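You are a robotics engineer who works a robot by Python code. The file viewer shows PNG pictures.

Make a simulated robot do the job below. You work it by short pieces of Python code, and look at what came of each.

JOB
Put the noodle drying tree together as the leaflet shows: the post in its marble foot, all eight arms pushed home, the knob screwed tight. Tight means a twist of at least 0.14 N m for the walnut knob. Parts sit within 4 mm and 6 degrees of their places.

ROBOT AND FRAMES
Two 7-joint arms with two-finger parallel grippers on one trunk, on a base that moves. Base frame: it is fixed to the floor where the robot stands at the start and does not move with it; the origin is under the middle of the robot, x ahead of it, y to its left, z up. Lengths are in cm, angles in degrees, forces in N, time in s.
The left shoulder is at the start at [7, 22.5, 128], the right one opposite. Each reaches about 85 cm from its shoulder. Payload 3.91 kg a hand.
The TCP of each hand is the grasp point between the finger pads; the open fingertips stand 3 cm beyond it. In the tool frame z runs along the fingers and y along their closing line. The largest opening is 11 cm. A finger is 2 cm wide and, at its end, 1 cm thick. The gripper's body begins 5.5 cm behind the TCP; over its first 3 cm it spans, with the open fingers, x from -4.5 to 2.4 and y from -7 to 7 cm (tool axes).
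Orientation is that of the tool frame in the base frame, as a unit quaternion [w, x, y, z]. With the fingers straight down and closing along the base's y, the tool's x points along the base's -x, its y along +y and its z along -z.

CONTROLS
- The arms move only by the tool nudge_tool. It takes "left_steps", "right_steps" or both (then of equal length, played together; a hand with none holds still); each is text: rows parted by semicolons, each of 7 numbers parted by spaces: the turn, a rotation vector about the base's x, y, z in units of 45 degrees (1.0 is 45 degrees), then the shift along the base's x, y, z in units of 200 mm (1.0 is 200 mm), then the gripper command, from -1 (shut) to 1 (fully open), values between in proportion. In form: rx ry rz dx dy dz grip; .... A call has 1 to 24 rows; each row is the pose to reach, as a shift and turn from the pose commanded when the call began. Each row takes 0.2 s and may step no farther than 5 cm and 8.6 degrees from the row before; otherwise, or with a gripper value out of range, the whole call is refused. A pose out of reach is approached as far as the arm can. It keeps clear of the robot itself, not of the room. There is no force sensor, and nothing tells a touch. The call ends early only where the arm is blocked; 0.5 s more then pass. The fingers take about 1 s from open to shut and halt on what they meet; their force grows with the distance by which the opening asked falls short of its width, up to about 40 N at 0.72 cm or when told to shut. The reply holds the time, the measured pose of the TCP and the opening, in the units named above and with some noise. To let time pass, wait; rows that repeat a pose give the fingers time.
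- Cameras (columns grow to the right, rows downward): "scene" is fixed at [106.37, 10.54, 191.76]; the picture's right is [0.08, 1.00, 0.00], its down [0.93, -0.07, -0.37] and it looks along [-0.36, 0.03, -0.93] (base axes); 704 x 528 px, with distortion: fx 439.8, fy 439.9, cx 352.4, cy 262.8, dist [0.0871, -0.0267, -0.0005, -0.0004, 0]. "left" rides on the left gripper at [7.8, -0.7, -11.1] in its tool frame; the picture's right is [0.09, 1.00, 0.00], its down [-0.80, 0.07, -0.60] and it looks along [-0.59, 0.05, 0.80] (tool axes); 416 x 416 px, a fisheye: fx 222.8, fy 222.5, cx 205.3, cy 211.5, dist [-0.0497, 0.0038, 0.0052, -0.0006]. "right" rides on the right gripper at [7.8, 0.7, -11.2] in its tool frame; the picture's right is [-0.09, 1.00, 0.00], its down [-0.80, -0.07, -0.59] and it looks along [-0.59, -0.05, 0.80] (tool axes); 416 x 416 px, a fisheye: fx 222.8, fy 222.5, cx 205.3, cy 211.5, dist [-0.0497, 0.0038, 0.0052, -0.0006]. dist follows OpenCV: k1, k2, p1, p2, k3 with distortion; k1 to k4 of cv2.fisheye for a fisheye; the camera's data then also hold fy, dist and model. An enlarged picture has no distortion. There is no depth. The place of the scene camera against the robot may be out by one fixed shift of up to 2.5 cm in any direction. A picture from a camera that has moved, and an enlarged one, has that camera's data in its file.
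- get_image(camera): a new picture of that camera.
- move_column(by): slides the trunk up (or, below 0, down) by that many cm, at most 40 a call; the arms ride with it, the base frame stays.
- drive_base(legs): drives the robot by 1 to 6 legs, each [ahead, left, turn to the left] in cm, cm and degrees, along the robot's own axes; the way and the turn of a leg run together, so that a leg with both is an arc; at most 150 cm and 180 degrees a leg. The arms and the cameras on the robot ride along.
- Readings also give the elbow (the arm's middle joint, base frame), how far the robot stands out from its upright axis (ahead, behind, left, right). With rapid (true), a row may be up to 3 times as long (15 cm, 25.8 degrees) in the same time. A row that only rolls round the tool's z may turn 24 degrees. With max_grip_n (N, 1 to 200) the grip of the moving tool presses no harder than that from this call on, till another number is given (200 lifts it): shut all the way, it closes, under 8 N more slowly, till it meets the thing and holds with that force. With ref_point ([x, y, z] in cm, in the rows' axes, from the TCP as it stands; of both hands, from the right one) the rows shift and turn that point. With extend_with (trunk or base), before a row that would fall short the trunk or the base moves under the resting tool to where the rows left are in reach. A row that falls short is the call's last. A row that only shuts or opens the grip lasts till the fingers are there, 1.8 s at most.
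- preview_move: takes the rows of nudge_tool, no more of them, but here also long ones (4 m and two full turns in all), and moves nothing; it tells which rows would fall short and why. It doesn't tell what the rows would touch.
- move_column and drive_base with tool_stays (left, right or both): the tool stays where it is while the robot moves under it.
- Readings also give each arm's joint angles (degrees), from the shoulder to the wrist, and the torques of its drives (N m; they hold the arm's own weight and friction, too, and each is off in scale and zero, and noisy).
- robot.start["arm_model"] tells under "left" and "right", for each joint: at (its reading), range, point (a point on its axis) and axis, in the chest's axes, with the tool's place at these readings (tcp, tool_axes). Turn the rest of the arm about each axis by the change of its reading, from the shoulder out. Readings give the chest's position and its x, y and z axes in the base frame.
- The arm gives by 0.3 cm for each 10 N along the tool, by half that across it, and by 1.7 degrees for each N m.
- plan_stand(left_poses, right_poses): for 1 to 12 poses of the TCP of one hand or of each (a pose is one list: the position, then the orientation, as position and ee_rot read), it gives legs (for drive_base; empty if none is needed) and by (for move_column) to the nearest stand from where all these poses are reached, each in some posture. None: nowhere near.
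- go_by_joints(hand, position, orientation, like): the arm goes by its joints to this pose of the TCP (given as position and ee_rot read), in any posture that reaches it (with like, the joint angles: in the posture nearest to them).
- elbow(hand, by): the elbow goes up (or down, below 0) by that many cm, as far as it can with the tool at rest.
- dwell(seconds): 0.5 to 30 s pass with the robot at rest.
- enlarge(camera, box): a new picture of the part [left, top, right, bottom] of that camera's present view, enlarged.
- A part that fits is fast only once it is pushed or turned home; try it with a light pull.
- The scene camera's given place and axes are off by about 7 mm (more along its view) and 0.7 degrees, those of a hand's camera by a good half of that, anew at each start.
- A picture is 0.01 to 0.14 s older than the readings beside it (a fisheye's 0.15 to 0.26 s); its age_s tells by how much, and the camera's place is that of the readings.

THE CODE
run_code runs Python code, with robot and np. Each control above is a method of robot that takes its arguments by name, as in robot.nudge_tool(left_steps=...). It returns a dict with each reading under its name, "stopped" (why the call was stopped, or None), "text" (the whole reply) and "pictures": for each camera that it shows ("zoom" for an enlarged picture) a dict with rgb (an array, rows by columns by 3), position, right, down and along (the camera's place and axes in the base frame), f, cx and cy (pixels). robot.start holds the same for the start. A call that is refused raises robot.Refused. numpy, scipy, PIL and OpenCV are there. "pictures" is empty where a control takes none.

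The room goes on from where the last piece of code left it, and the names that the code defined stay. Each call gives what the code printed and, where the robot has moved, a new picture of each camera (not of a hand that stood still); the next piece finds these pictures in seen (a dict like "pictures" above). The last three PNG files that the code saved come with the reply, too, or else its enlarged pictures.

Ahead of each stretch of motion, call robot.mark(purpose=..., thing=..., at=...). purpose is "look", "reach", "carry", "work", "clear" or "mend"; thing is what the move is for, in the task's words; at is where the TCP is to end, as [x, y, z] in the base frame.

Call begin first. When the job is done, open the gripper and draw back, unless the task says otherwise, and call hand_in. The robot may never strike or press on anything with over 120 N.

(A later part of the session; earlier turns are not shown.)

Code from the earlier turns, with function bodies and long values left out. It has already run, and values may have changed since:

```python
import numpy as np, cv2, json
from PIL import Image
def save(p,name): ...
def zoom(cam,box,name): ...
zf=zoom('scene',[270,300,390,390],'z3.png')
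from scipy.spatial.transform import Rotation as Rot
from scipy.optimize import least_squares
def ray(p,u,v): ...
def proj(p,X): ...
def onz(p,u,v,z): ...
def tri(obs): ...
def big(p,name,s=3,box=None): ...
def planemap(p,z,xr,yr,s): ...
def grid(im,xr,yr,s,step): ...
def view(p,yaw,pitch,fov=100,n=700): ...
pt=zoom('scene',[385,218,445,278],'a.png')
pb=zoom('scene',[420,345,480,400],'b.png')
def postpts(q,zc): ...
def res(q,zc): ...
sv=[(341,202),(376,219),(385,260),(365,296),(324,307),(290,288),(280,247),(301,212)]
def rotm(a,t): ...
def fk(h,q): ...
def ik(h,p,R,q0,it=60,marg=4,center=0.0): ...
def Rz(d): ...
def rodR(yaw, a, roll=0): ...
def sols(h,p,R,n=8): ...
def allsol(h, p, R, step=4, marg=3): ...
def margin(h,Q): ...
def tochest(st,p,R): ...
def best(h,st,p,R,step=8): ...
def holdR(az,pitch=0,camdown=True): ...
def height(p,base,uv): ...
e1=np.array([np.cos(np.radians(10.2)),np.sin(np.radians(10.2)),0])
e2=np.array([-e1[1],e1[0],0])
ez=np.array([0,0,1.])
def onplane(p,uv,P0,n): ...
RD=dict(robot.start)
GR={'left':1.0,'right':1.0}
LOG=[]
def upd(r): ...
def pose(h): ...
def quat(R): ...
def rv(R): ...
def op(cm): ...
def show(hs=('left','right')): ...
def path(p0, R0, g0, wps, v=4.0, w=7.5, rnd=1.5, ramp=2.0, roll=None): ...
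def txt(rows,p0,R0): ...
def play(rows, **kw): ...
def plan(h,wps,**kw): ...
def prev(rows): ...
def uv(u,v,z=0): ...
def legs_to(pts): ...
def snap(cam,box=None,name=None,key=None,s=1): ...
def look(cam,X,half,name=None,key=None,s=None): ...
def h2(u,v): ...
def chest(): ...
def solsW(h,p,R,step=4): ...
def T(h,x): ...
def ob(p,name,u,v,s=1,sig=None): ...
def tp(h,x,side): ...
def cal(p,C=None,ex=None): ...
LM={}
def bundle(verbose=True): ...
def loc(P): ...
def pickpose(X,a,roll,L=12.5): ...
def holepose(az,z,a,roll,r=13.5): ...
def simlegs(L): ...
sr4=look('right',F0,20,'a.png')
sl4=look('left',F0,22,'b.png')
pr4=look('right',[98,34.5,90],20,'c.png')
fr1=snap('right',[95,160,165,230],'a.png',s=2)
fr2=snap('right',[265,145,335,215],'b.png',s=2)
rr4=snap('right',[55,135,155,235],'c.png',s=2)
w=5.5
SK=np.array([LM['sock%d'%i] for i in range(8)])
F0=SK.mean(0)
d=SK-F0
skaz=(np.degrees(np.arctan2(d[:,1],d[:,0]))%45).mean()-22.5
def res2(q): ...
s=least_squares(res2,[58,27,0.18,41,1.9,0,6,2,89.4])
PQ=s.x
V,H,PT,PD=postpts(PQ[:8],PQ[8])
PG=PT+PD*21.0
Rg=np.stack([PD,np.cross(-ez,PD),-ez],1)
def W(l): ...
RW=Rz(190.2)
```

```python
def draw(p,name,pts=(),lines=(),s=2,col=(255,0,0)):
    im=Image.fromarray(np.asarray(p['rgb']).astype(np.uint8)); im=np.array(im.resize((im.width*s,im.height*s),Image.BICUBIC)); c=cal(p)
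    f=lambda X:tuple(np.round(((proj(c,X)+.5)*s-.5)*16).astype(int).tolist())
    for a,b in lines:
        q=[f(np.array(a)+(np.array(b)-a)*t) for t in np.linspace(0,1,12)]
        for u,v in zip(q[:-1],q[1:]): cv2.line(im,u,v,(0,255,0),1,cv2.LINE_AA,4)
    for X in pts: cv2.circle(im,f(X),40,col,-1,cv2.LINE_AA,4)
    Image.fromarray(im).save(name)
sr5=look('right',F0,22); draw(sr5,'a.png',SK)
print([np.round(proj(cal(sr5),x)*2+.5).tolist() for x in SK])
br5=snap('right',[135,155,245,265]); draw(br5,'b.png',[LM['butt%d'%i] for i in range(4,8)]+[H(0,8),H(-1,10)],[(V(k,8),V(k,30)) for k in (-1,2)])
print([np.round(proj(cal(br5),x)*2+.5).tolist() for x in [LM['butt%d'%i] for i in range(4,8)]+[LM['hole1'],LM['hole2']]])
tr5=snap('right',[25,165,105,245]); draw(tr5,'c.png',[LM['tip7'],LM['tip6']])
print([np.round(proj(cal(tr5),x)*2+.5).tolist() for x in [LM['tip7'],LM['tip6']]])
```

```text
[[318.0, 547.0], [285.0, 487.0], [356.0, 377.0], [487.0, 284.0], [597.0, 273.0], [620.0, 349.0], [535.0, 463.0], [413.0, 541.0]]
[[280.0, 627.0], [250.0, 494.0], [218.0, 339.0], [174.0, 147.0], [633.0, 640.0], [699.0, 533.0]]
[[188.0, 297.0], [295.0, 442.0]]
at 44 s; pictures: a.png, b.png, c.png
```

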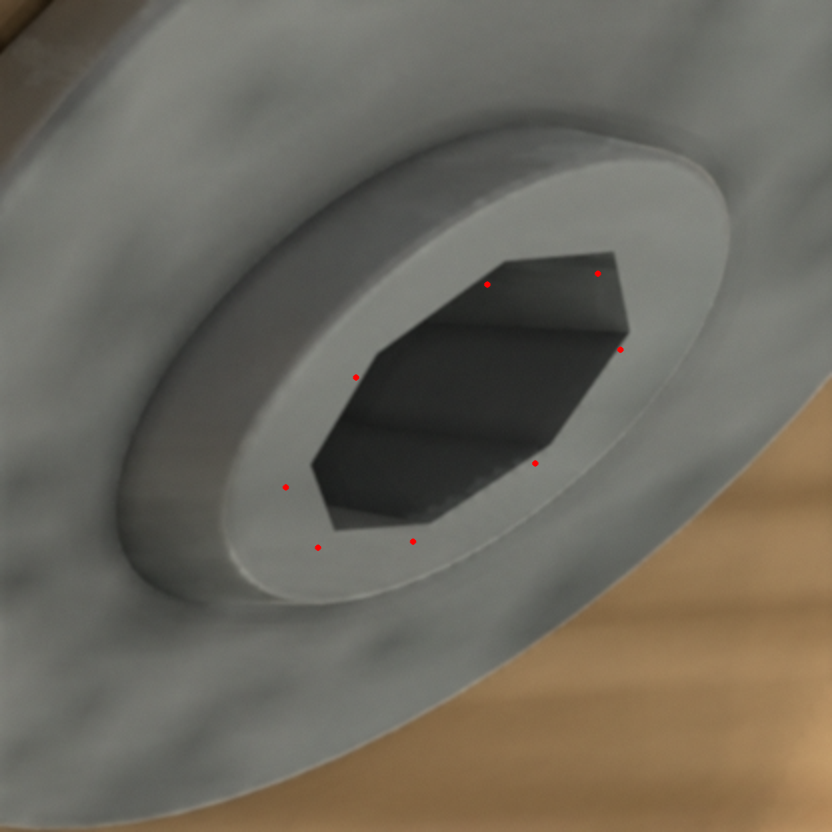

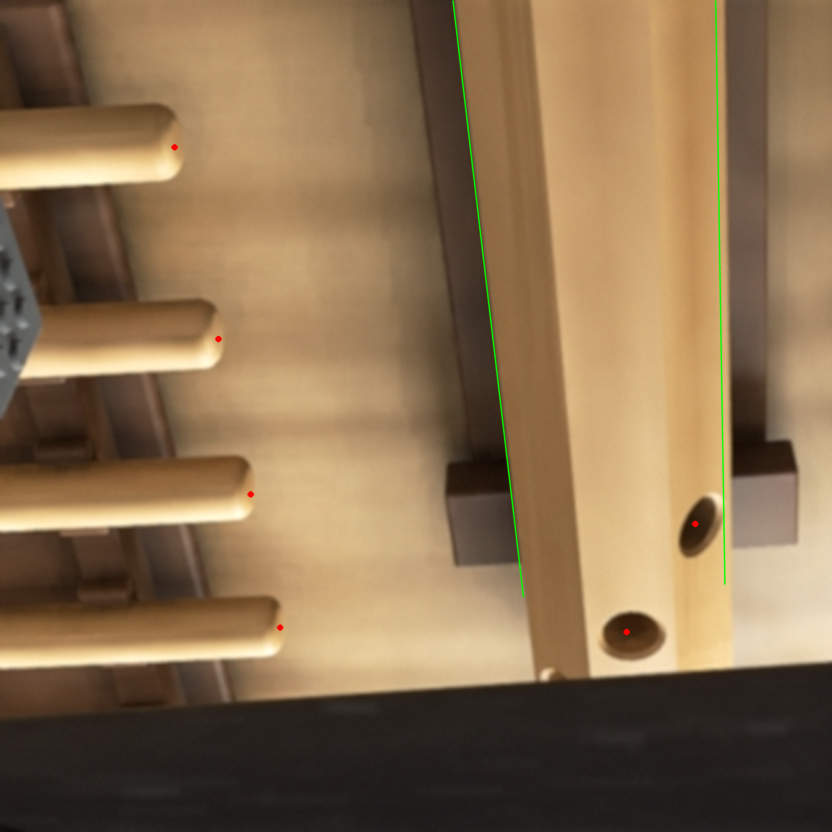

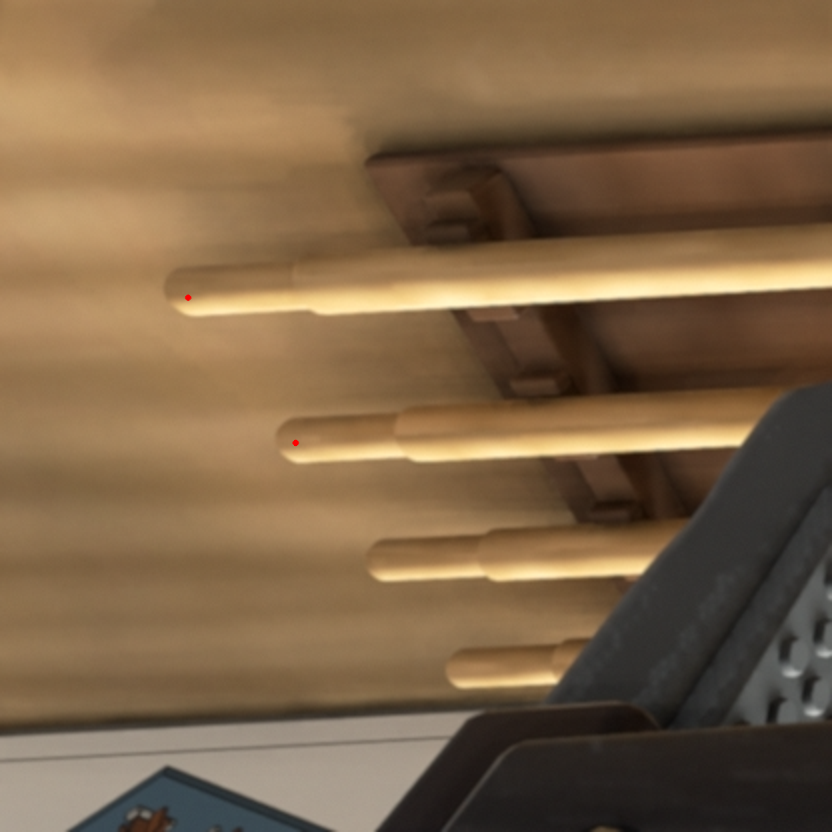

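```python
for i,a in enumerate([(334,531),(310,466),(376,353),(505,261),(613,251),(630,332),(551,445),(431,522)]): ob(sr5,'sock%d'%i,*a,2,2)
for n,u,v in(('butt7',177,142),('butt6',218,334),('butt5',249,488),('butt4',278,627),('hole1',632,635),('hole2',702,525)): ob(br5,n,u,v,2,1.5)
ob(tr5,'tip7',186,291,2,3);ob(tr5,'tip6',294,441,2,3)
s=bundle()
SK=np.array([LM['sock%d'%i] for i in range(8)]); F0=SK.mean(0); print(F0)
for n in ('butt7','butt6','butt5','butt4','butt0','tip7','tip6','tip1','tip0','hole1','hole2'): print(n,LM[n])
def res3(q):
    V,H,T_,d=postpts(q[:8],q[8])
    return res2(q)+list(proj(cal(br5),H(0,q[6]+q[7]))-h2(632,635))+list(proj(cal(br5),H(-1,q[6]+2*q[7]))-h2(702,525))
s=least_squares(res3,PQ);PQ=s.x;print(np.round(PQ,3).tolist(),np.degrees(PQ[[2,5]]),np.abs(s.fun).max())
V,H,PT,PD=postpts(PQ[:8],PQ[8])
PG=PT+PD*21.0; Rg=np.stack([PD,np.cross(-ez,PD),-ez],1)
play({'right':plan('right',[(PG+[0,0,6],Rg,op(6)),(PG+[0,0,1.1],Rg,op(5.6))],v=3)}); show(['right'])
g5=snap('right',[120,60,320,260]); draw(g5,'a.png',[],[(V(k,15),V(k,35)) for k in (-1,0,1,2)])
```

```text
scene [ 0.54  1.63  0.03  0.32 -0.1   0.16] sd [0.26 0.44 0.15 0.23 0.13 0.06]
left [ 0.21  0.28  0.15  0.29  0.05 -0.11] sd [0.03 0.05 0.12 0.12 0.08 0.09]
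right [-0.54  0.12  1.26  0.   -0.03  0.19] sd [0.02 0.05 0.09 0.09 0.06 0.06]
pad [ 0.07 -0.05 -0.01]
rms 0.5837298598793299
  out left [ 1.  -2.8  3. ] [-3.55 -0.67]
  out left [1.  2.8 3. ] [-3.41 -0.3 ]
  out right [1.  2.8 3. ] [-3.   -0.39]
[87.09  6.45 90.48]
butt7 [74.5  37.07 88.34]
butt6 [70.78 36.47 88.3 ]
butt5 [67.36 35.93 88.37]
butt4 [63.77 35.37 88.34]
butt0 [49.52 33.07 88.25]
tip7 [71.23 57.21 88.39]
tip6 [67.59 56.6  88.4 ]
tip1 [49.85 53.68 88.57]
tip0 [46.45 53.18 88.38]
hole1 [67.03 28.65 91.24]
hole2 [69.28 27.76 90.79]
[59.15, 27.234, 0.185, 41.036, 1.892, -0.003, 6.009, 1.974, 89.248] [10.58 -0.14] 3.574488074758051
right [79.91 31.03 90.34] x [ 0.98  0.18 -0.01] z [-0.01 -0.   -1.  ] open 5.57 q [6.5, 0.1, -2.0, 81.0, -2.5, -86.8, 30.8] elbow [107.91, 54.16, 113.3]
t 45.5 base [131.52, 43.29, -143.9] chest [131.29, 42.84, 142.85]
at 46 s; pictures: scene, right, a.png
```

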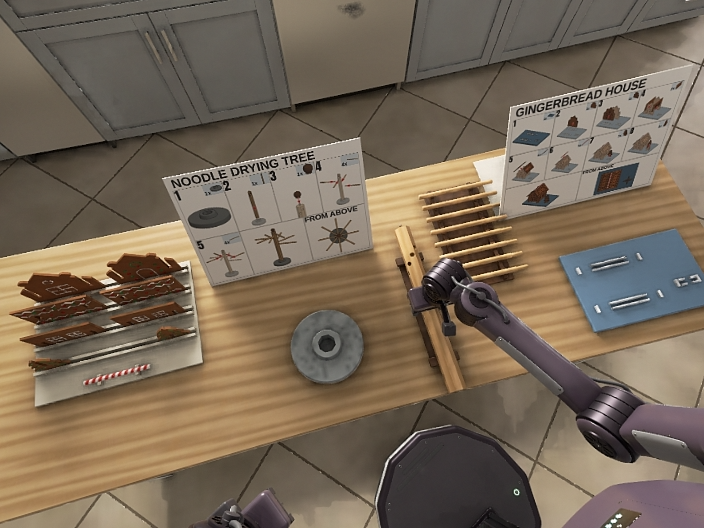

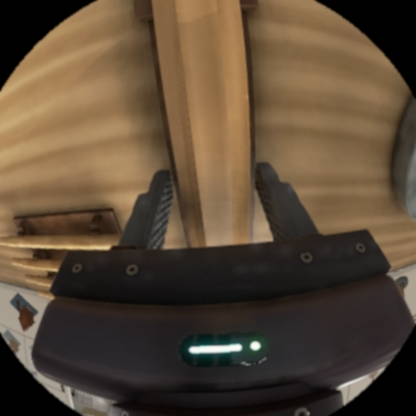

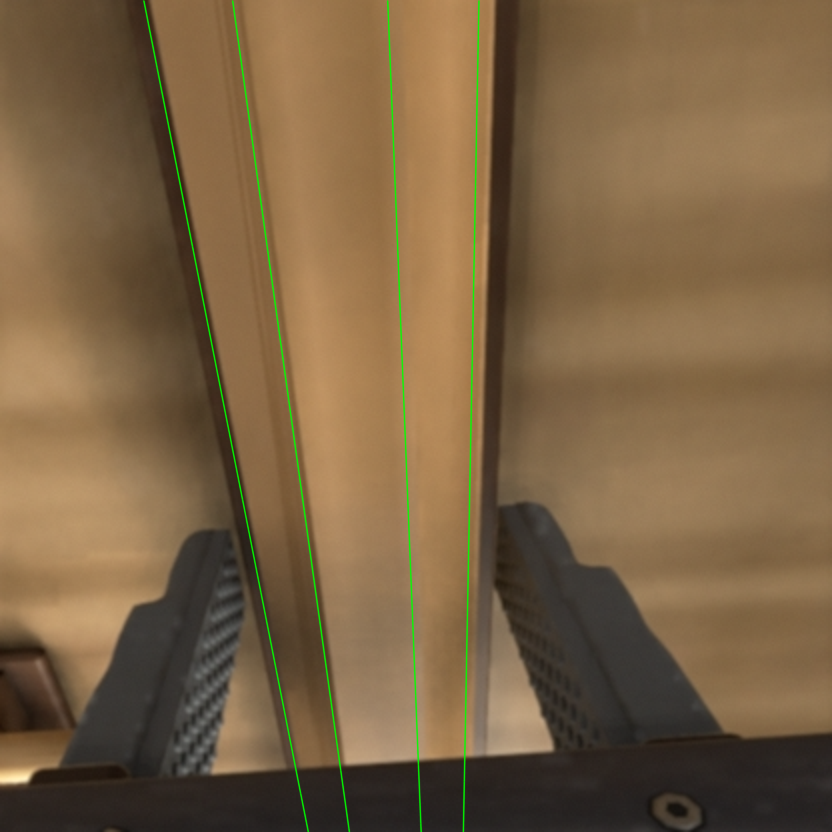

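```python
p,R=pose('right'); p1=PG+[0,0,1.1]+0.06*Rg[:,1]
play({'right':[(p1,Rg,op(4.8)),(p1,Rg,-1),(p1,Rg,-1)]}); show(['right'])
p,R=pose('right')
ax=R.T@PD; ax[1]=0; ax/=np.linalg.norm(ax); c=R.T@(PG-p); print(ax,c); c[1]=0
PB_t=c+ax*(PQ[3]-21.0); PT_t=c-ax*21.0     # post's bottom / top in the tool frame
Rin=np.stack([ax,[0,1,0],np.cross(ax,[0,1,0])],1)
Rup=Rz(skaz+180)@holdR(225)@Rin.T
ph=F0+[0,0,2.5]-Rup@PB_t
rows={'right':plan('right',[(p+[0,0,7],R,-1),(W([2,-13,111]),(Rot.from_rotvec(0.55*Rot.from_matrix(Rup@R.T).as_rotvec())).as_matrix()@R,-1),(ph+[0,0,2],Rup,-1),(ph,Rup,-1)],v=3,w=6)}
for q,Rr,g in rows['right']: print(loc(q),loc(q+Rr@PB_t),loc(q+Rr@PT_t))
prev(rows)
```

```text
right [79.68 31.02 90.33] x [ 0.98  0.19 -0.  ] z [ 0. -0. -1.] open 3.79 q [7.2, -0.2, -1.4, 80.1, -3.1, -87.3, 30.0] elbow [108.01, 53.82, 113.17]
t 46.8 base [131.52, 43.29, -143.9] chest [131.25, 42.84, 142.85]
[ 1.  0. -0.] [ 0.12 -0.05  1.08]
[  2.95 -25.49  91.09] [-17.21 -25.74  90.01] [ 23.82 -25.23  90.01]
[  2.95 -25.49  93.53] [-17.21 -25.74  92.45] [ 23.82 -25.23  92.45]
[  2.94 -25.39  96.4 ] [-17.21 -25.69  95.18] [ 23.82 -25.07  95.46]
[  2.88 -24.56  98.35] [-17.17 -25.27  96.03] [ 23.76 -23.76  98.55]
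[  2.78 -23.25  99.78] [-16.96 -24.54  95.74] [ 23.53 -21.76 101.8 ]
[  2.68 -21.94 101.22] [-16.59 -23.74  95.46] [ 23.12 -19.83 105.05]
[  2.58 -20.63 102.65] [-16.05 -22.86  95.2 ] [ 22.53 -17.97 108.3 ]
[  2.48 -19.32 104.09] [-15.36 -21.89  95.  ] [ 21.77 -16.21 111.51]
[  2.37 -17.93 105.6 ] [-14.48 -20.78  94.85] [ 20.8  -14.45 114.84]
[  2.27 -16.62 107.03] [-13.49 -19.62  94.79] [ 19.71 -12.87 117.93]
[  2.18 -15.31 108.47] [-12.38 -18.38  94.82] [ 18.48 -11.38 120.95]
[  2.08 -14.   109.9 ] [-11.15 -17.03  94.96] [ 17.11 -10.   123.86]
[  1.89 -12.6  111.04] [ -9.91 -15.51  94.92] [ 15.54  -8.63 126.36]
[  1.54 -10.98 111.69] [ -8.65 -13.66  94.47] [ 13.61  -7.14 128.32]
[  1.19  -9.41 112.22] [ -7.41 -11.78  94.11] [ 11.66  -5.79 129.94]
[  0.84  -7.84 112.75] [-6.11 -9.81 93.9 ] [  9.63  -4.55 131.42]
[  0.48  -6.27 113.28] [-4.77 -7.76 93.84] [  7.54  -3.39 132.74]
[  0.13  -4.7  113.81] [-3.41 -5.63 93.96] [  5.41  -2.32 133.9 ]
[ -0.23  -3.13 114.34] [-2.04 -3.43 94.24] [  3.25  -1.34 134.88]
[ -0.59  -1.53 114.78] [-0.65 -1.12 94.6 ] [  1.05  -0.41 135.59]
[ -0.75  -0.8  113.9 ] [-0.02 -0.04 93.74] [  0.04  -0.01 134.77]
[ -0.76  -0.77 113.14] [ 0.   -0.   92.98] [  0.    -0.   134.02]
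every row is in reach
at 47 s; pictures: scene, right
```

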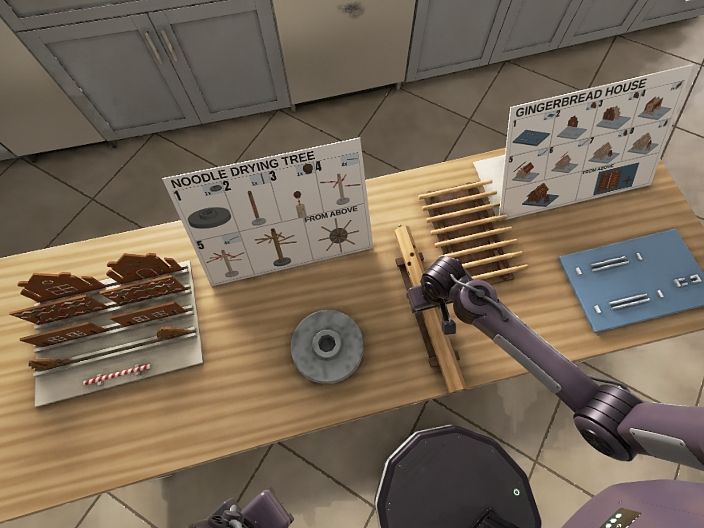

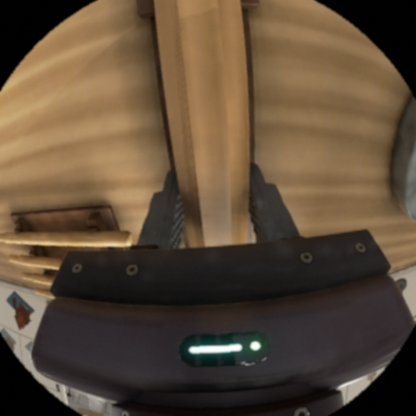

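```python
ph=F0+[0,0,1.1]-Rup@PB_t
robot.mark(purpose='carry',thing='post',at=(ph-[0,0,4.6]).tolist())
rows={'right':plan('right',[(p+[0,0,7],R,-1),(W([2,-13,111.5]),(Rot.from_rotvec(0.55*Rot.from_matrix(Rup@R.T).as_rotvec())).as_matrix()@R,-1),(ph+[0,0,3.5],Rup,-1),(ph,Rup,-1)],v=3,w=6)}
play(rows); show(['right'])
def octa(c,az,a,axis=ez):
    x=np.array([np.cos(np.radians(az)),np.sin(np.radians(az)),0]); x-=axis*(x@axis); x/=np.linalg.norm(x); y=np.cross(axis,x)
    return np.array([c+a/np.cos(np.pi/8)*(np.cos((k+.5)*np.pi/4)*x+np.sin((k+.5)*np.pi/4)*y) for k in range(8)])
def inhand():
    p,R=pose('right'); b=p+R@PB_t; t=p+R@PT_t; a=(t-b)/np.linalg.norm(t-b); return b,t,a,np.degrees(np.arctan2(-R[1,2],-R[0,2]))
b,t_,a,az=inhand(); print(b-F0,a,az%45,skaz)
hs=look('scene',F0,22); hl=look('left',F0,18)
O=octa(b,az,1.9,a)
draw(hs,'a.png',list(SK),[(O[k],O[(k+1)%8]) for k in range(8)],s=1);draw(hl,'b.png',list(SK),[(O[k],O[(k+1)%8]) for k in range(8)])
```

```text
right [ 87.64   7.33 111.76] x [ 0.01  0.   -1.  ] z [-0.56 -0.83 -0.01] open 3.79 q [20.0, 19.9, -66.8, 92.2, 41.5, -12.8, 24.6] elbow [98.78, 57.68, 116.05]
t 51.6 base [131.52, 43.29, -143.9] chest [131.21, 42.8, 142.7]
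[0.12 0.08 1.11] [-0.01 -0.    1.  ] 10.850490936723673 10.811117894295784
at 52 s; pictures: scene, right, a.png, b.png
```

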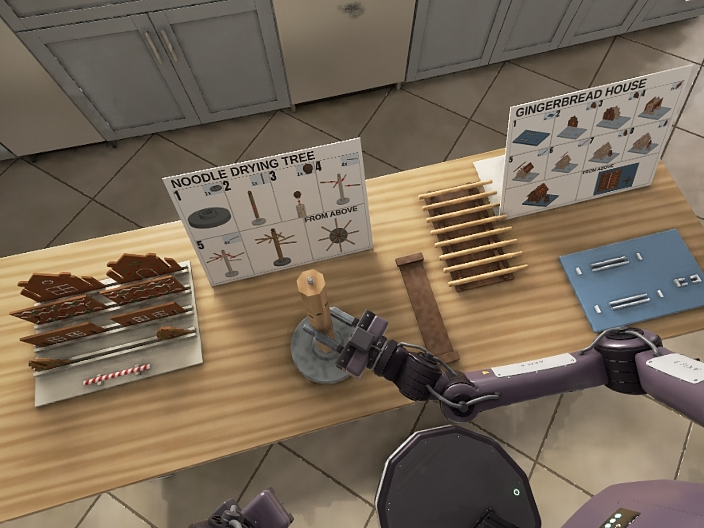

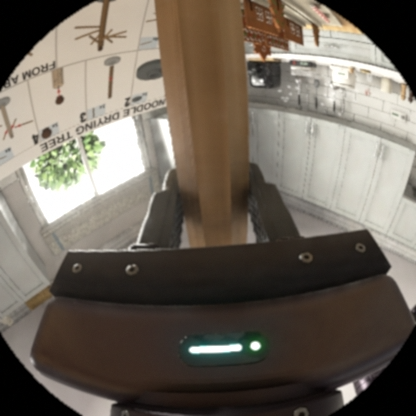

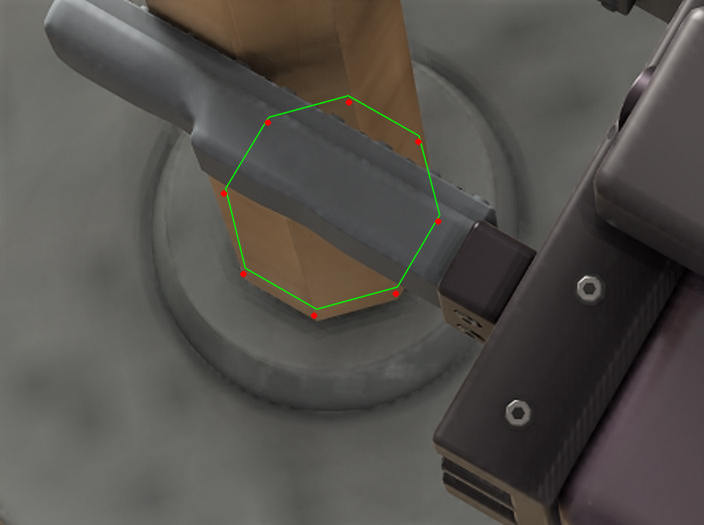

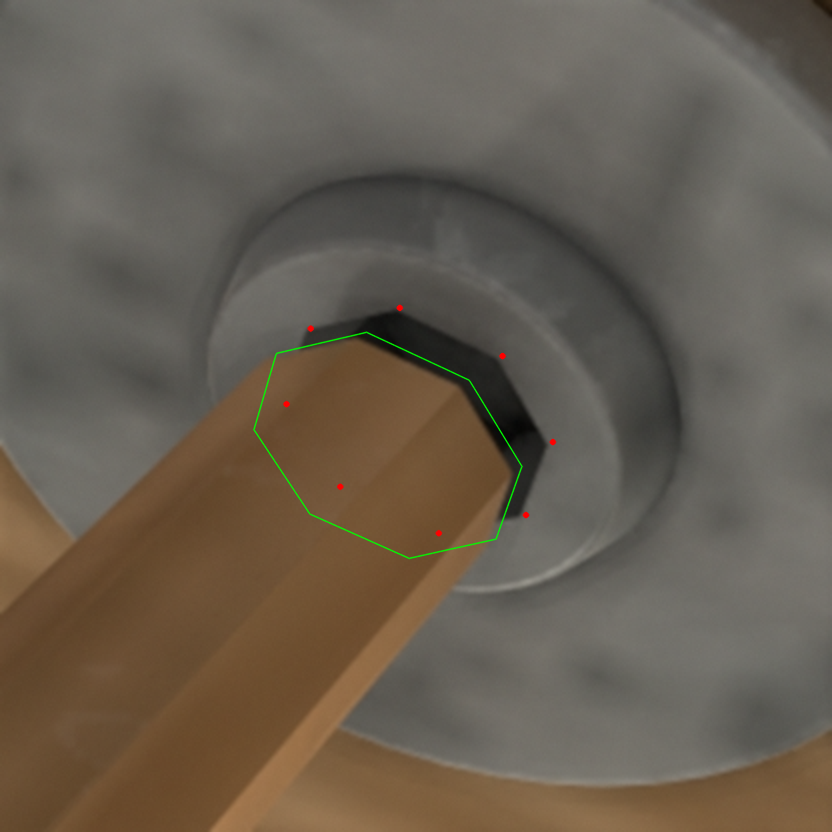

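```python
big(hs,'a.png',3,(190,180,450,360)); big(hl,'b.png',5,(120,135,300,285))
ht=look('scene',t_,22); O2=octa(t_,az,1.9,a); draw(ht,'c.png',list(O2)+[t_],s=1)
print([np.round(proj(cal(zf),x)-u,1).tolist() for x,u in zip(SK,sv)])
print([np.round(proj(cal(ht),x)).tolist() for x in O2])
```

```text
[[0.4, 0.1], [-0.5, 2.5], [0.2, 0.7], [-0.5, 0.2], [0.3, -0.0], [-0.5, -1.4], [-0.0, -0.1], [0.5, 0.1]]
[[488.0, 176.0], [456.0, 56.0], [343.0, -5.0], [215.0, 28.0], [144.0, 136.0], [173.0, 258.0], [287.0, 321.0], [418.0, 286.0]]
at 52 s; pictures: a.png, b.png, c.png
```

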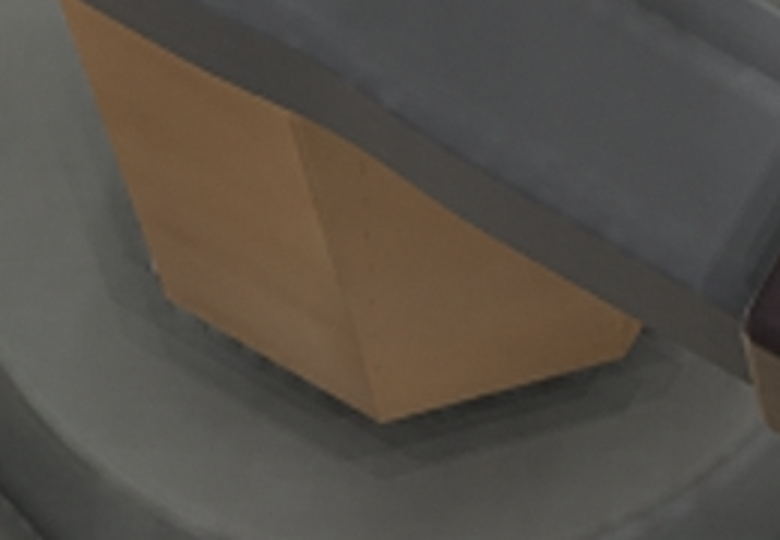

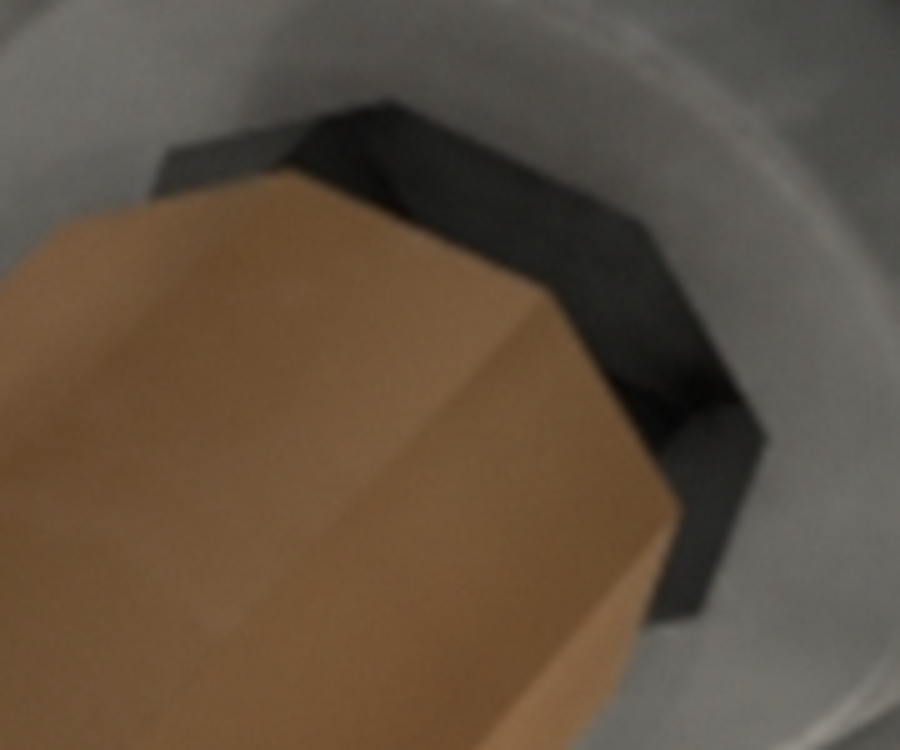

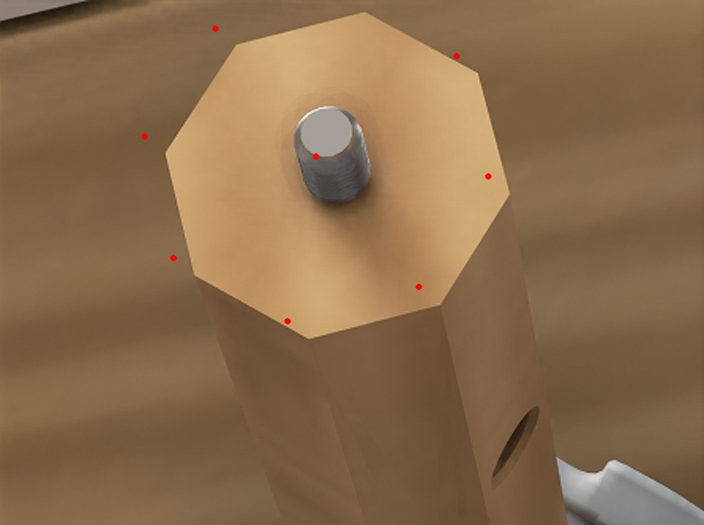

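```python
def cr(o,s,u,v): return np.array([o[0]+(u+.5)/s-.5,o[1]+(v+.5)/s-.5])
def near(p,X,u): d=np.linalg.norm(proj(cal(p),X)-u,axis=1); return d.argmin()
sk_l=[cr((120,135),5,*u) for u in[(168,150),(390,99),(638,222),(768,436),(701,616)]]
SKm=octa(F0,skaz,2.1*np.cos(np.pi/8))
offl=np.mean([u-proj(cal(hl),SKm[near(hl,SKm,u)]) for u in sk_l],0)
offs=np.mean([np.array(u)-proj(cal(zf),SKm[near(zf,SKm,u)]) for u in sv],0)*hs['f']/zf['f']; print(offl,offs)
po_l=[cr((120,135),5,*u)-offl for u in[(72,222),(288,168),(548,291),(681,511)]]
po_s=[cr((190,180),3,*u)-offs for u in[(168,298),(382,422),(623,356)]]
il=[near(hl,O,u) for u in po_l]; is_=[near(hs,O,u) for u in po_s]
def f(x,z=None):
    Q=octa(F0+[x[0],x[1],x[2] if z is None else z],x[3],x[4]); return np.r_[(proj(cal(hl),Q[il])-po_l).ravel()*2,(proj(cal(hs),Q[is_])-po_s).ravel(),(x[4]-1.895)/0.005]
s=least_squares(f,[0,0,1,az,1.9]);print(np.round(s.x,3).tolist(),s.x[3]%45,s.fun)
s2=least_squares(f,[0,0,1,az,1.9],args=(1.11,));print(np.round(s2.x,3).tolist(),s2.fun)
```

```text
[-2.48  1.58] [ 0.03 -0.51]
[0.444, 0.067, 1.651, 55.932, 1.889] 10.932303784794847 [-3.43 -0.16  1.03 -0.07  0.28 -1.08 -0.19 -2.05 -2.01 -0.22 -1.88 -0.33 -1.38 -0.64 -1.17]
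[0.155, 0.074, 280.469, 56.872, 1.902] [  2.64  -3.25   5.77  -4.55   4.93  -6.99   5.62  -8.56   0.11  -8.2    1.    -9.5    1.23 -11.14   1.49]
at 52 s; pictures: none, as the robot has not moved
```

```python
def rel(h,d,n=3,dR=None,g=None,about=None,**kw):
    p,R=pose(h); g=GR[h] if g is None else g; rows=[]
    for i in range(1,n+1):
        t=i/n; Q=np.eye(3) if dR is None else Rot.from_rotvec(np.radians(dR)*t).as_matrix()
        c=p if about is None else np.array(about)
        rows.append((c+Q@(p-c)+np.array(d)*t,Q@R,g))
    return play({h:rows},**kw)
print(np.round(inhand()[2],4).tolist())
rel('right',[-0.42,-0.07,-1.25],3); show(['right'])
b,t_,a,az=inhand(); print(b-F0,np.round(a,4).tolist())
hs=look('scene',F0,22); hl=look('left',F0,18)
big(hs,'a.png',3,(190,180,450,360)); big(hl,'b.png',5,(120,135,300,285))
```

```text
[-0.0089, -0.0048, 0.9999]
right [ 87.39   7.35 110.62] x [ 0.01  0.   -1.  ] z [-0.56 -0.83 -0.01] open 3.79 q [19.8, 19.5, -66.6, 89.8, 41.2, -11.0, 25.8] elbow [99.34, 57.47, 115.82]
t 52.4 base [131.52, 43.29, -143.9] chest [131.21, 42.78, 142.7]
[-0.13  0.1  -0.03] [-0.0088, -0.0048, 0.9999]
at 52 s; pictures: scene, right, a.png, b.png
```

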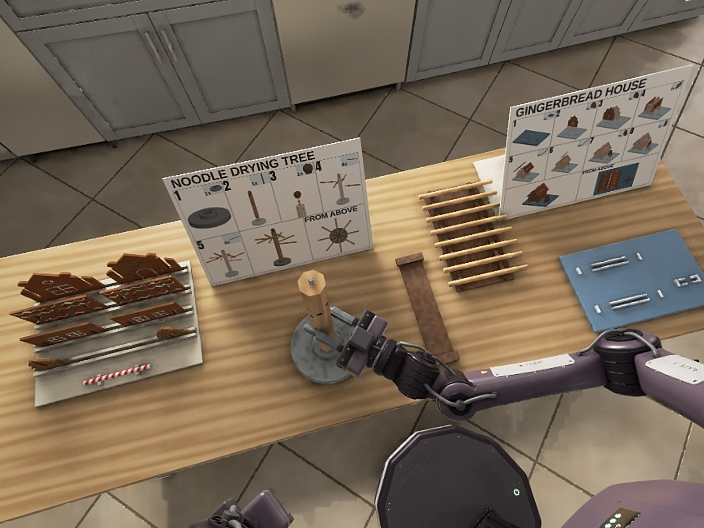

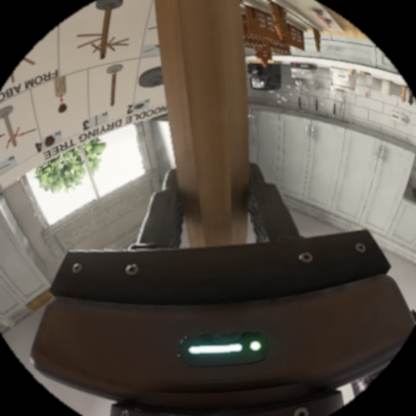

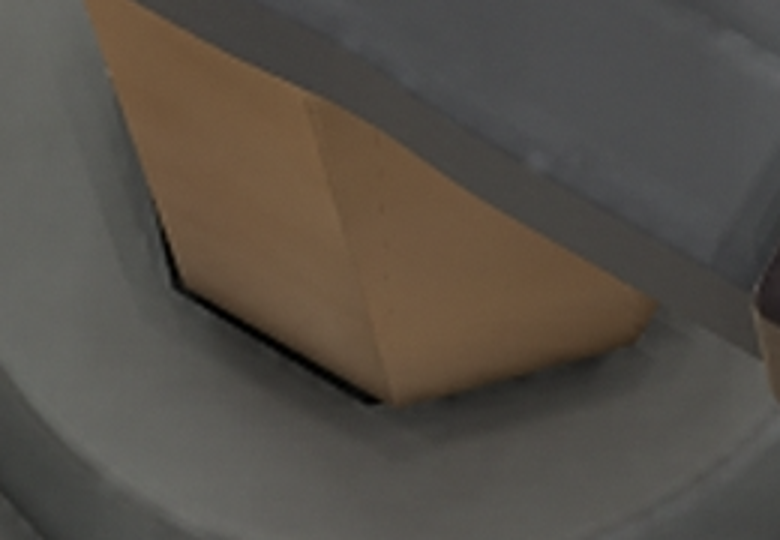

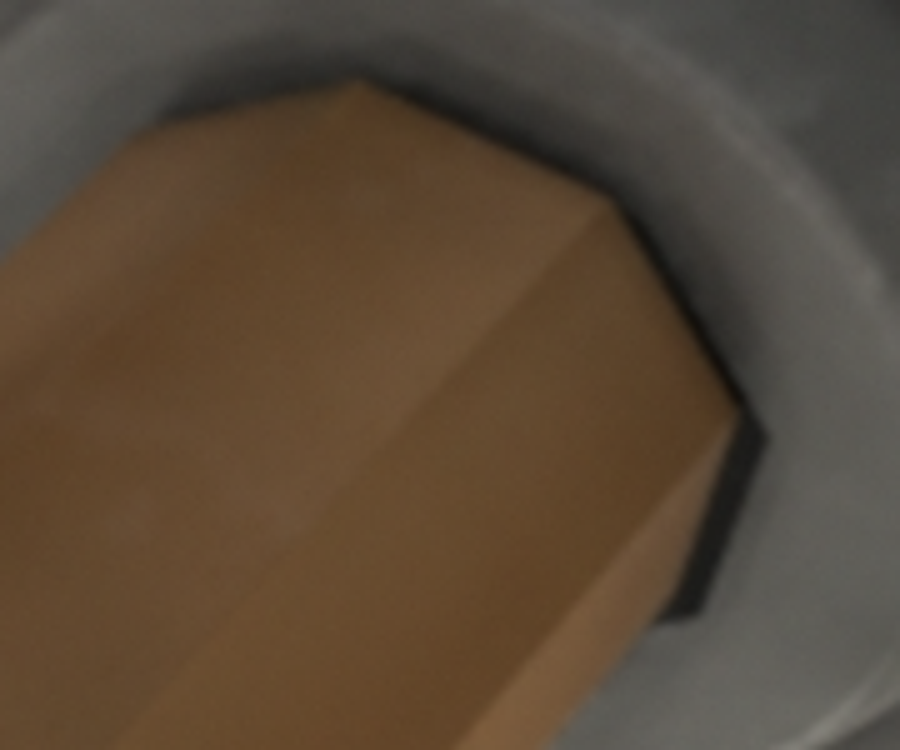

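```python
O=octa(b,az,1.9,a)
def fitpost(pl,ps):
    global po_l,po_s,il,is_,offl
    po_l=[cr((120,135),5,*u)-offl for u in pl]; po_s=[cr((190,180),3,*u)-offs for u in ps]
    il=[near(hl,O,u) for u in po_l]; is_=[near(hs,O,u) for u in po_s]
    s=least_squares(f,[0,0,.3,az,1.9]);print(np.round(s.x,3).tolist(),s.x[3]%45,s.fun)
offl=np.mean([u-proj(cal(hl),SKm[near(hl,SKm,u)]) for u in sk_l],0);print(offl)
fitpost([(137,137),(361,79),(611,202),(741,408)],[(183,283),(394,405),(633,342)])
```

```text
[-1.09  1.99]
[0.069, 0.166, 0.056, 55.885, 1.897] 10.884914721093956 [ 1.62 -0.15  0.87  1.98  1.36  0.24  0.33  3.47  2.75  0.81  3.    0.91  3.2  -0.06  0.39]
at 52 s; pictures: none, as the robot has not moved
```

```python
robot.mark(purpose='work',thing='post',at=(pose('right')[0]-[0,0,3.6]).tolist())
p,R=pose('right'); d=np.array([-0.10,-0.19,0])
play({'right':[(p+d+[0,0,0.05],R,-1),(p+d+[0,0,0.05],R,-1),(p+d+[0,0,-.25],R,-1),(p+d+[0,0,-.6],R,-1)]}); show(['right']); print(RD['right_joint torques'])
b,t_,a,az=inhand(); print(b-F0,np.round(a,4).tolist())
hs=look('scene',F0,22); hl=look('left',F0,18)
big(hs,'a.png',3,(190,180,450,360)); big(hl,'b.png',5,(120,135,300,285))
```

```text
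right [ 87.31   7.18 110.03] x [ 0.01  0.   -1.  ] z [-0.56 -0.83 -0.01] open 3.8 q [19.7, 19.0, -66.5, 88.5, 41.0, -10.2, 26.3] elbow [99.11, 57.21, 115.98]
t 53.6 base [131.52, 43.29, -143.9] chest [131.23, 42.79, 142.7]
[13.06, -1.59, 4.18, 10.19, 1.09, 1.39, 0.04]
[-0.21 -0.07 -0.62] [-0.0089, -0.0048, 0.9999]
at 54 s; pictures: scene, right, a.png, b.png
```

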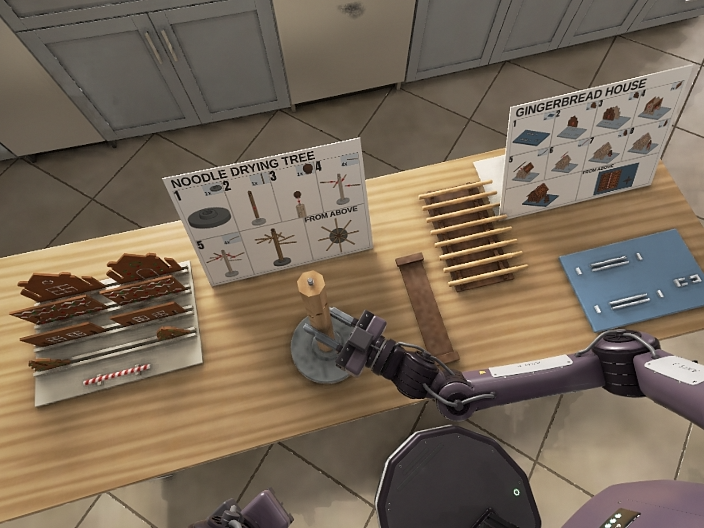

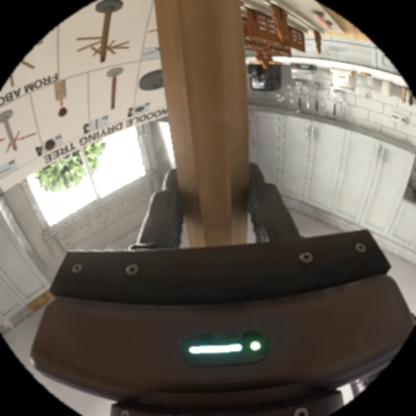

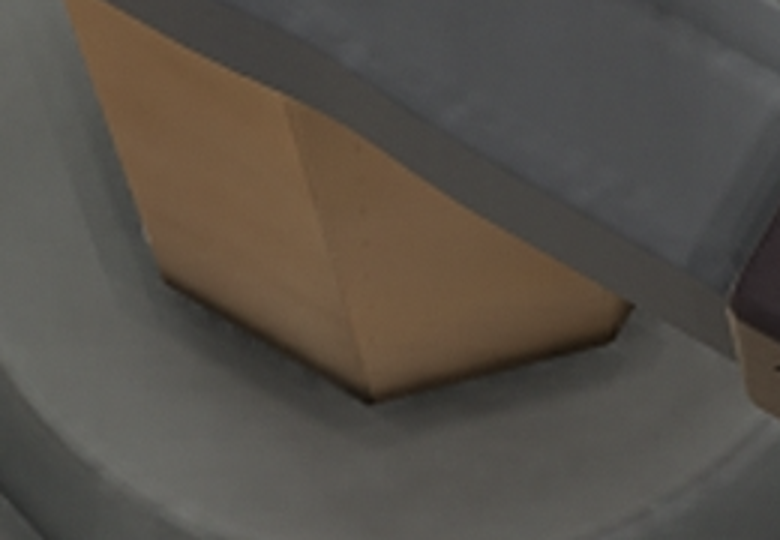

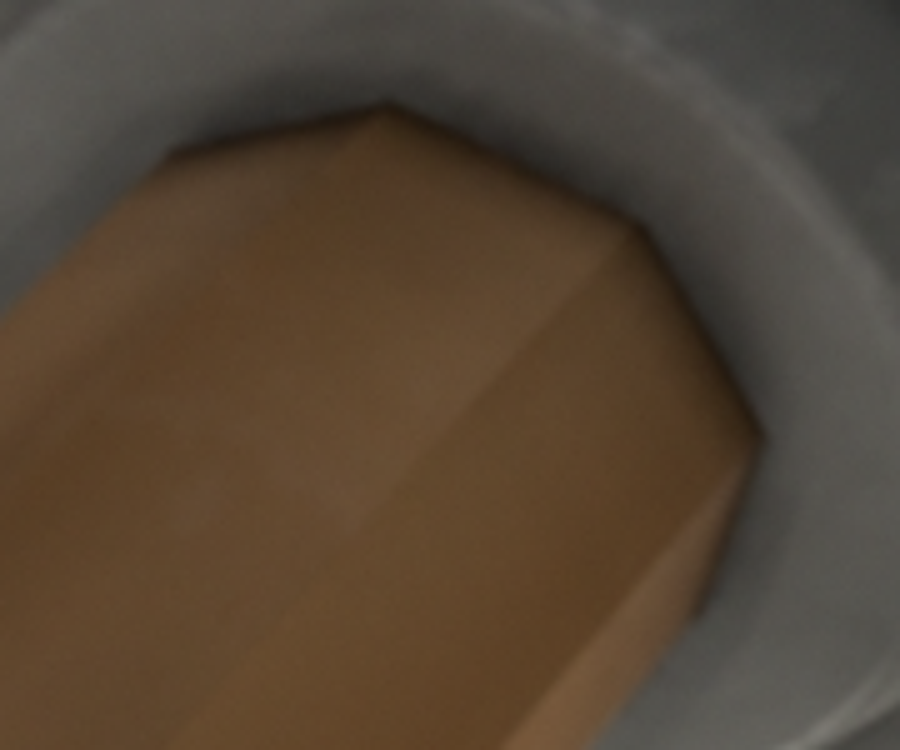

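```python
def force(h,tau0,at=None,rd=None):
    rd=rd or RD; q=np.array(rd[h+'_joint angles']); x,R,P,A=fk(h,q); C=np.array(rd['chest axes']).T
    at=x if at is None else x+C.T@(np.array(at)-rd[h+'_position'])
    J=np.cross(A,(at-P)/100); d=np.array(rd[h+'_joint torques'])-tau0; w=1/np.array([.8,.8,.6,.5,.12,.12,.1])
    return C@np.linalg.lstsq(J*w[:,None],d*w,rcond=None)[0]   # force the hand exerts
def tau(h): return np.array(RD[h+'_joint torques'])
for l in LOG[-3:]: print(l['right_joint torques'])
t0=tau('right')
rel('right',[0,0,-2.2],5,dR=[-0.1,0.35,0],about=b); b,t_,a,az=inhand(); print(b-F0,np.round(a,4),tau('right'),force('right',t0))
zc=b[2]-F0[2]
for i in range(5):
    rel('right',[0,0,-0.3],2); zc-=0.3; b,t_,a,az=inhand(); Fz=force('right',t0); print(round(zc,2),b-F0,np.round(a,4),tau('right'),Fz)
    if Fz[2]<-22: break
hs=look('scene',F0,45,'a.png'); hl=look('left',F0,30,'b.png')
```

```text
[12.54, -1.98, 4.11, 10.41, 0.92, 1.51, 0.12]
[13.6, -1.35, 4.56, 10.43, 0.98, 1.44, 0.1]
[13.06, -1.59, 4.18, 10.19, 1.09, 1.39, 0.04]
[-0.23 -0.22 -2.87] [-0.  0.  1.] [12.97 -2.41  4.    9.62  1.17  1.52  0.14] [0.2  0.31 0.35]
-3.17 [-0.22 -0.16 -3.  ] [-0. -0.  1.] [12.79 -2.07  3.72  9.66  1.22  1.5   0.05] [0.73 1.44 0.38]
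-3.47 [-0.26 -0.18 -3.56] [-0.  0.  1.] [12.76 -1.62  4.18 10.25  1.07  1.43  0.04] [0.41 0.4  0.11]
-3.77 [-0.27 -0.24 -3.56] [-0.  0.  1.] [10.89 -0.9   2.67  6.98  0.59  0.56  0.16] [-0.54  0.06 -5.22]
-4.07 [-0.26 -0.3  -3.56] [-0.  0.  1.] [ 8.27  0.87  1.93  4.89 -0.16 -0.53  0.18] [ -1.57  -1.08 -11.34]
-4.37 [-0.3  -0.38 -3.56] [0.   0.01 1.  ] [ 4.88  1.54  0.88  2.8  -0.58 -1.29  0.23] [ -0.61   1.2  -15.72]
at 58 s; pictures: scene, right, a.png, b.png
```

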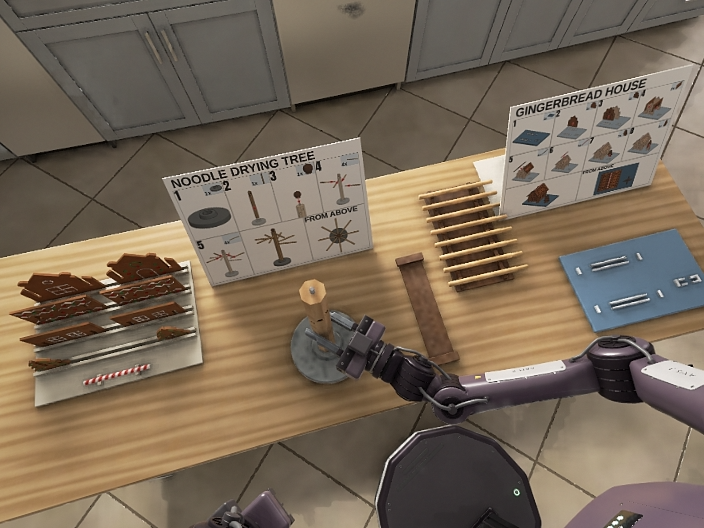

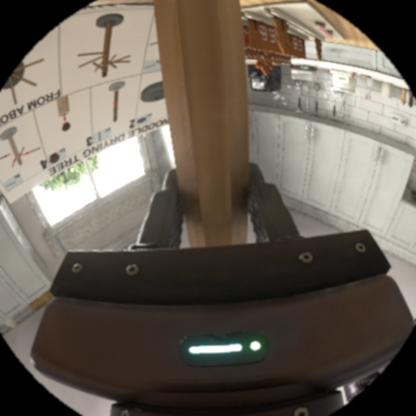

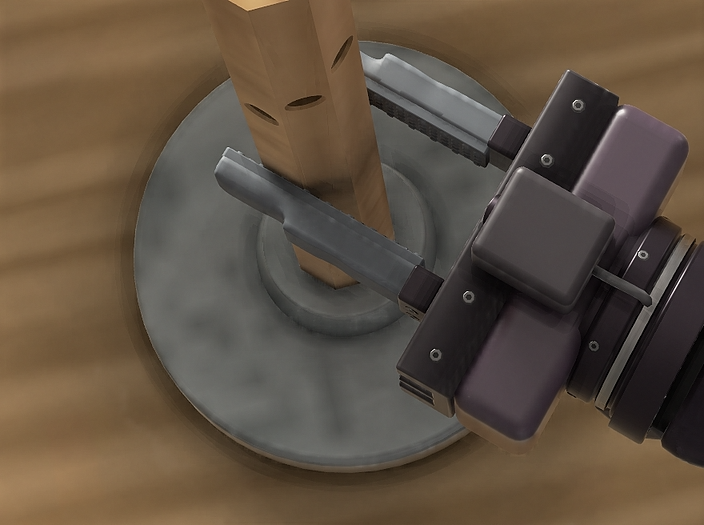

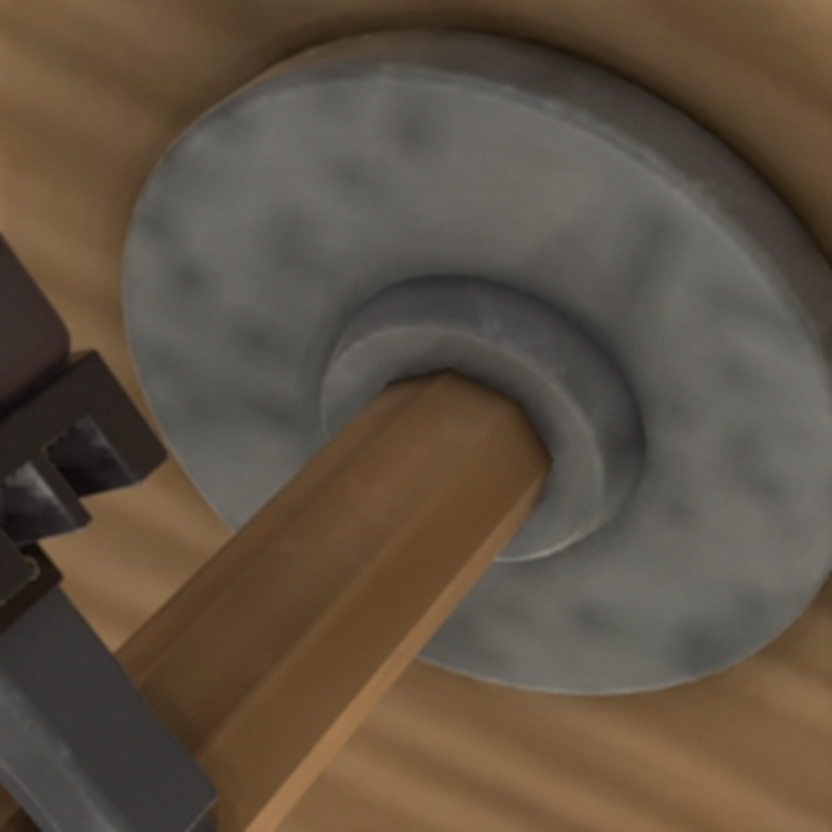

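```python
for i in range(2):
    rel('right',[0,0,-0.4],2); zc-=0.4; b,t_,a,az=inhand(); Fz=force('right',t0); print(round(zc,2),b-F0,np.round(a,4).tolist(),tau('right'),Fz)
    if Fz[2]<-30: break
ht1=look('scene',t_,22)
up=(b[2]-F0[2])-zc
rel('right',[0,0,up+0.45],4); zc+=up+0.45; b,t_,a,az=inhand(); Fz=force('right',t0); print(round(zc,2),b-F0,np.round(a,4).tolist(),tau('right'),Fz)
ht2=look('scene',t_,22,'a.png')
```

```text
-4.77 [-0.39 -0.43 -3.57] [0.0072, 0.0133, 0.9999] [ 2.73  3.25  0.07 -0.29 -1.37 -2.48  0.14] [ -2.86  -1.23 -22.62]
-5.17 [-0.45 -0.58 -3.58] [0.0115, 0.0204, 0.9997] [-1.89  4.36 -1.78 -2.94 -2.34 -3.64  0.18] [ -1.4    0.34 -29.67]
-3.13 [-0.27 -0.42 -3.19] [0.001, 0.0068, 1.0] [12.89 -1.87  3.69  9.26  1.24  1.31 -0.05] [-0.05  1.08 -0.39]
at 61 s; pictures: scene, right, a.png
```

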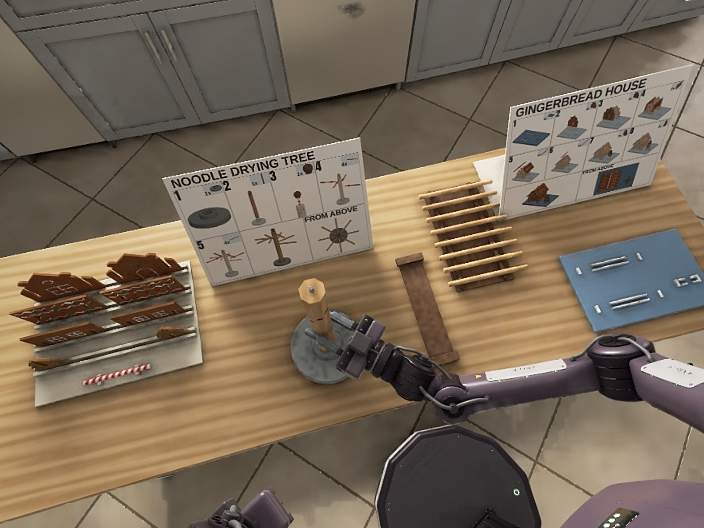

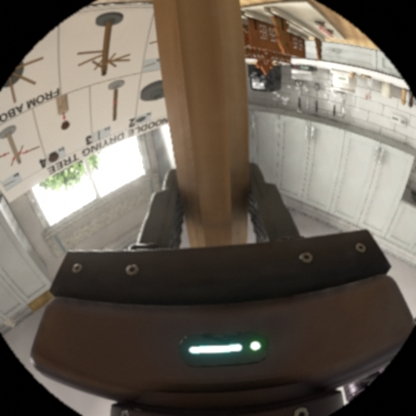

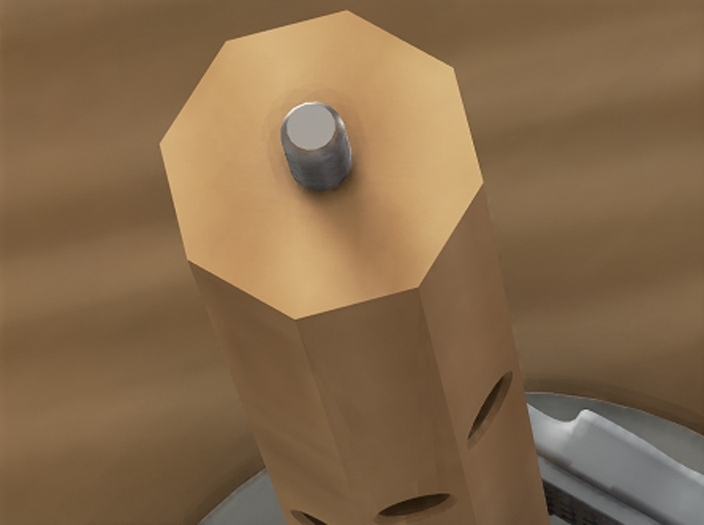

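```python
print('socket floor',height(cal(sl4),LM['sock0'],h2(418,419)),height(cal(sl4),LM['sock7'],h2(503,457)),height(cal(sr4),LM['sock7'],h2(425,412)),F0)
rel('right',[0,0,-0.7],3,dR=[0.3,0,0],about=b); zc-=0.7
b,t_,a,az=inhand(); print(round(zc,2),b-F0,np.round(a,4).tolist(),tau('right'),force('right',t0))
h1=look('left',b+[0,0,25],40); 
upd(robot.dwell(seconds=0.5)); b,t_,a,az=inhand(); print(round(zc,2),b-F0,np.round(a,4).tolist(),tau('right'),force('right',t0))
h2_=look('left',b+[0,0,25],40,'b.png'); big(h1,'a.png',2); print(h1['cx'],h2_['cx'],h1['cy'],h2_['cy'])
L6=snap('left',None,'c.png',s=2)
```

```text
socket floor [85.06  6.79 87.2 ] [85.35  5.32 87.16] [85.28  5.4  86.89] [87.09  6.45 90.48]
-3.83 [-0.17 -0.23 -3.62] [-0.0001, -0.0001, 1.0] [11.02 -1.14  2.88  6.89  0.52  0.56  0.05] [-0.97 -1.02 -5.39]
-3.83 [-0.21 -0.25 -3.62] [0.0006, -0.0014, 1.0] [10.37 -0.49  2.72  6.71  0.55  0.54  0.09] [-0.26  0.54 -5.55]
717.6 715.9 92.9 89.3
at 62 s; pictures: scene, right, b.png, a.png, c.png
```

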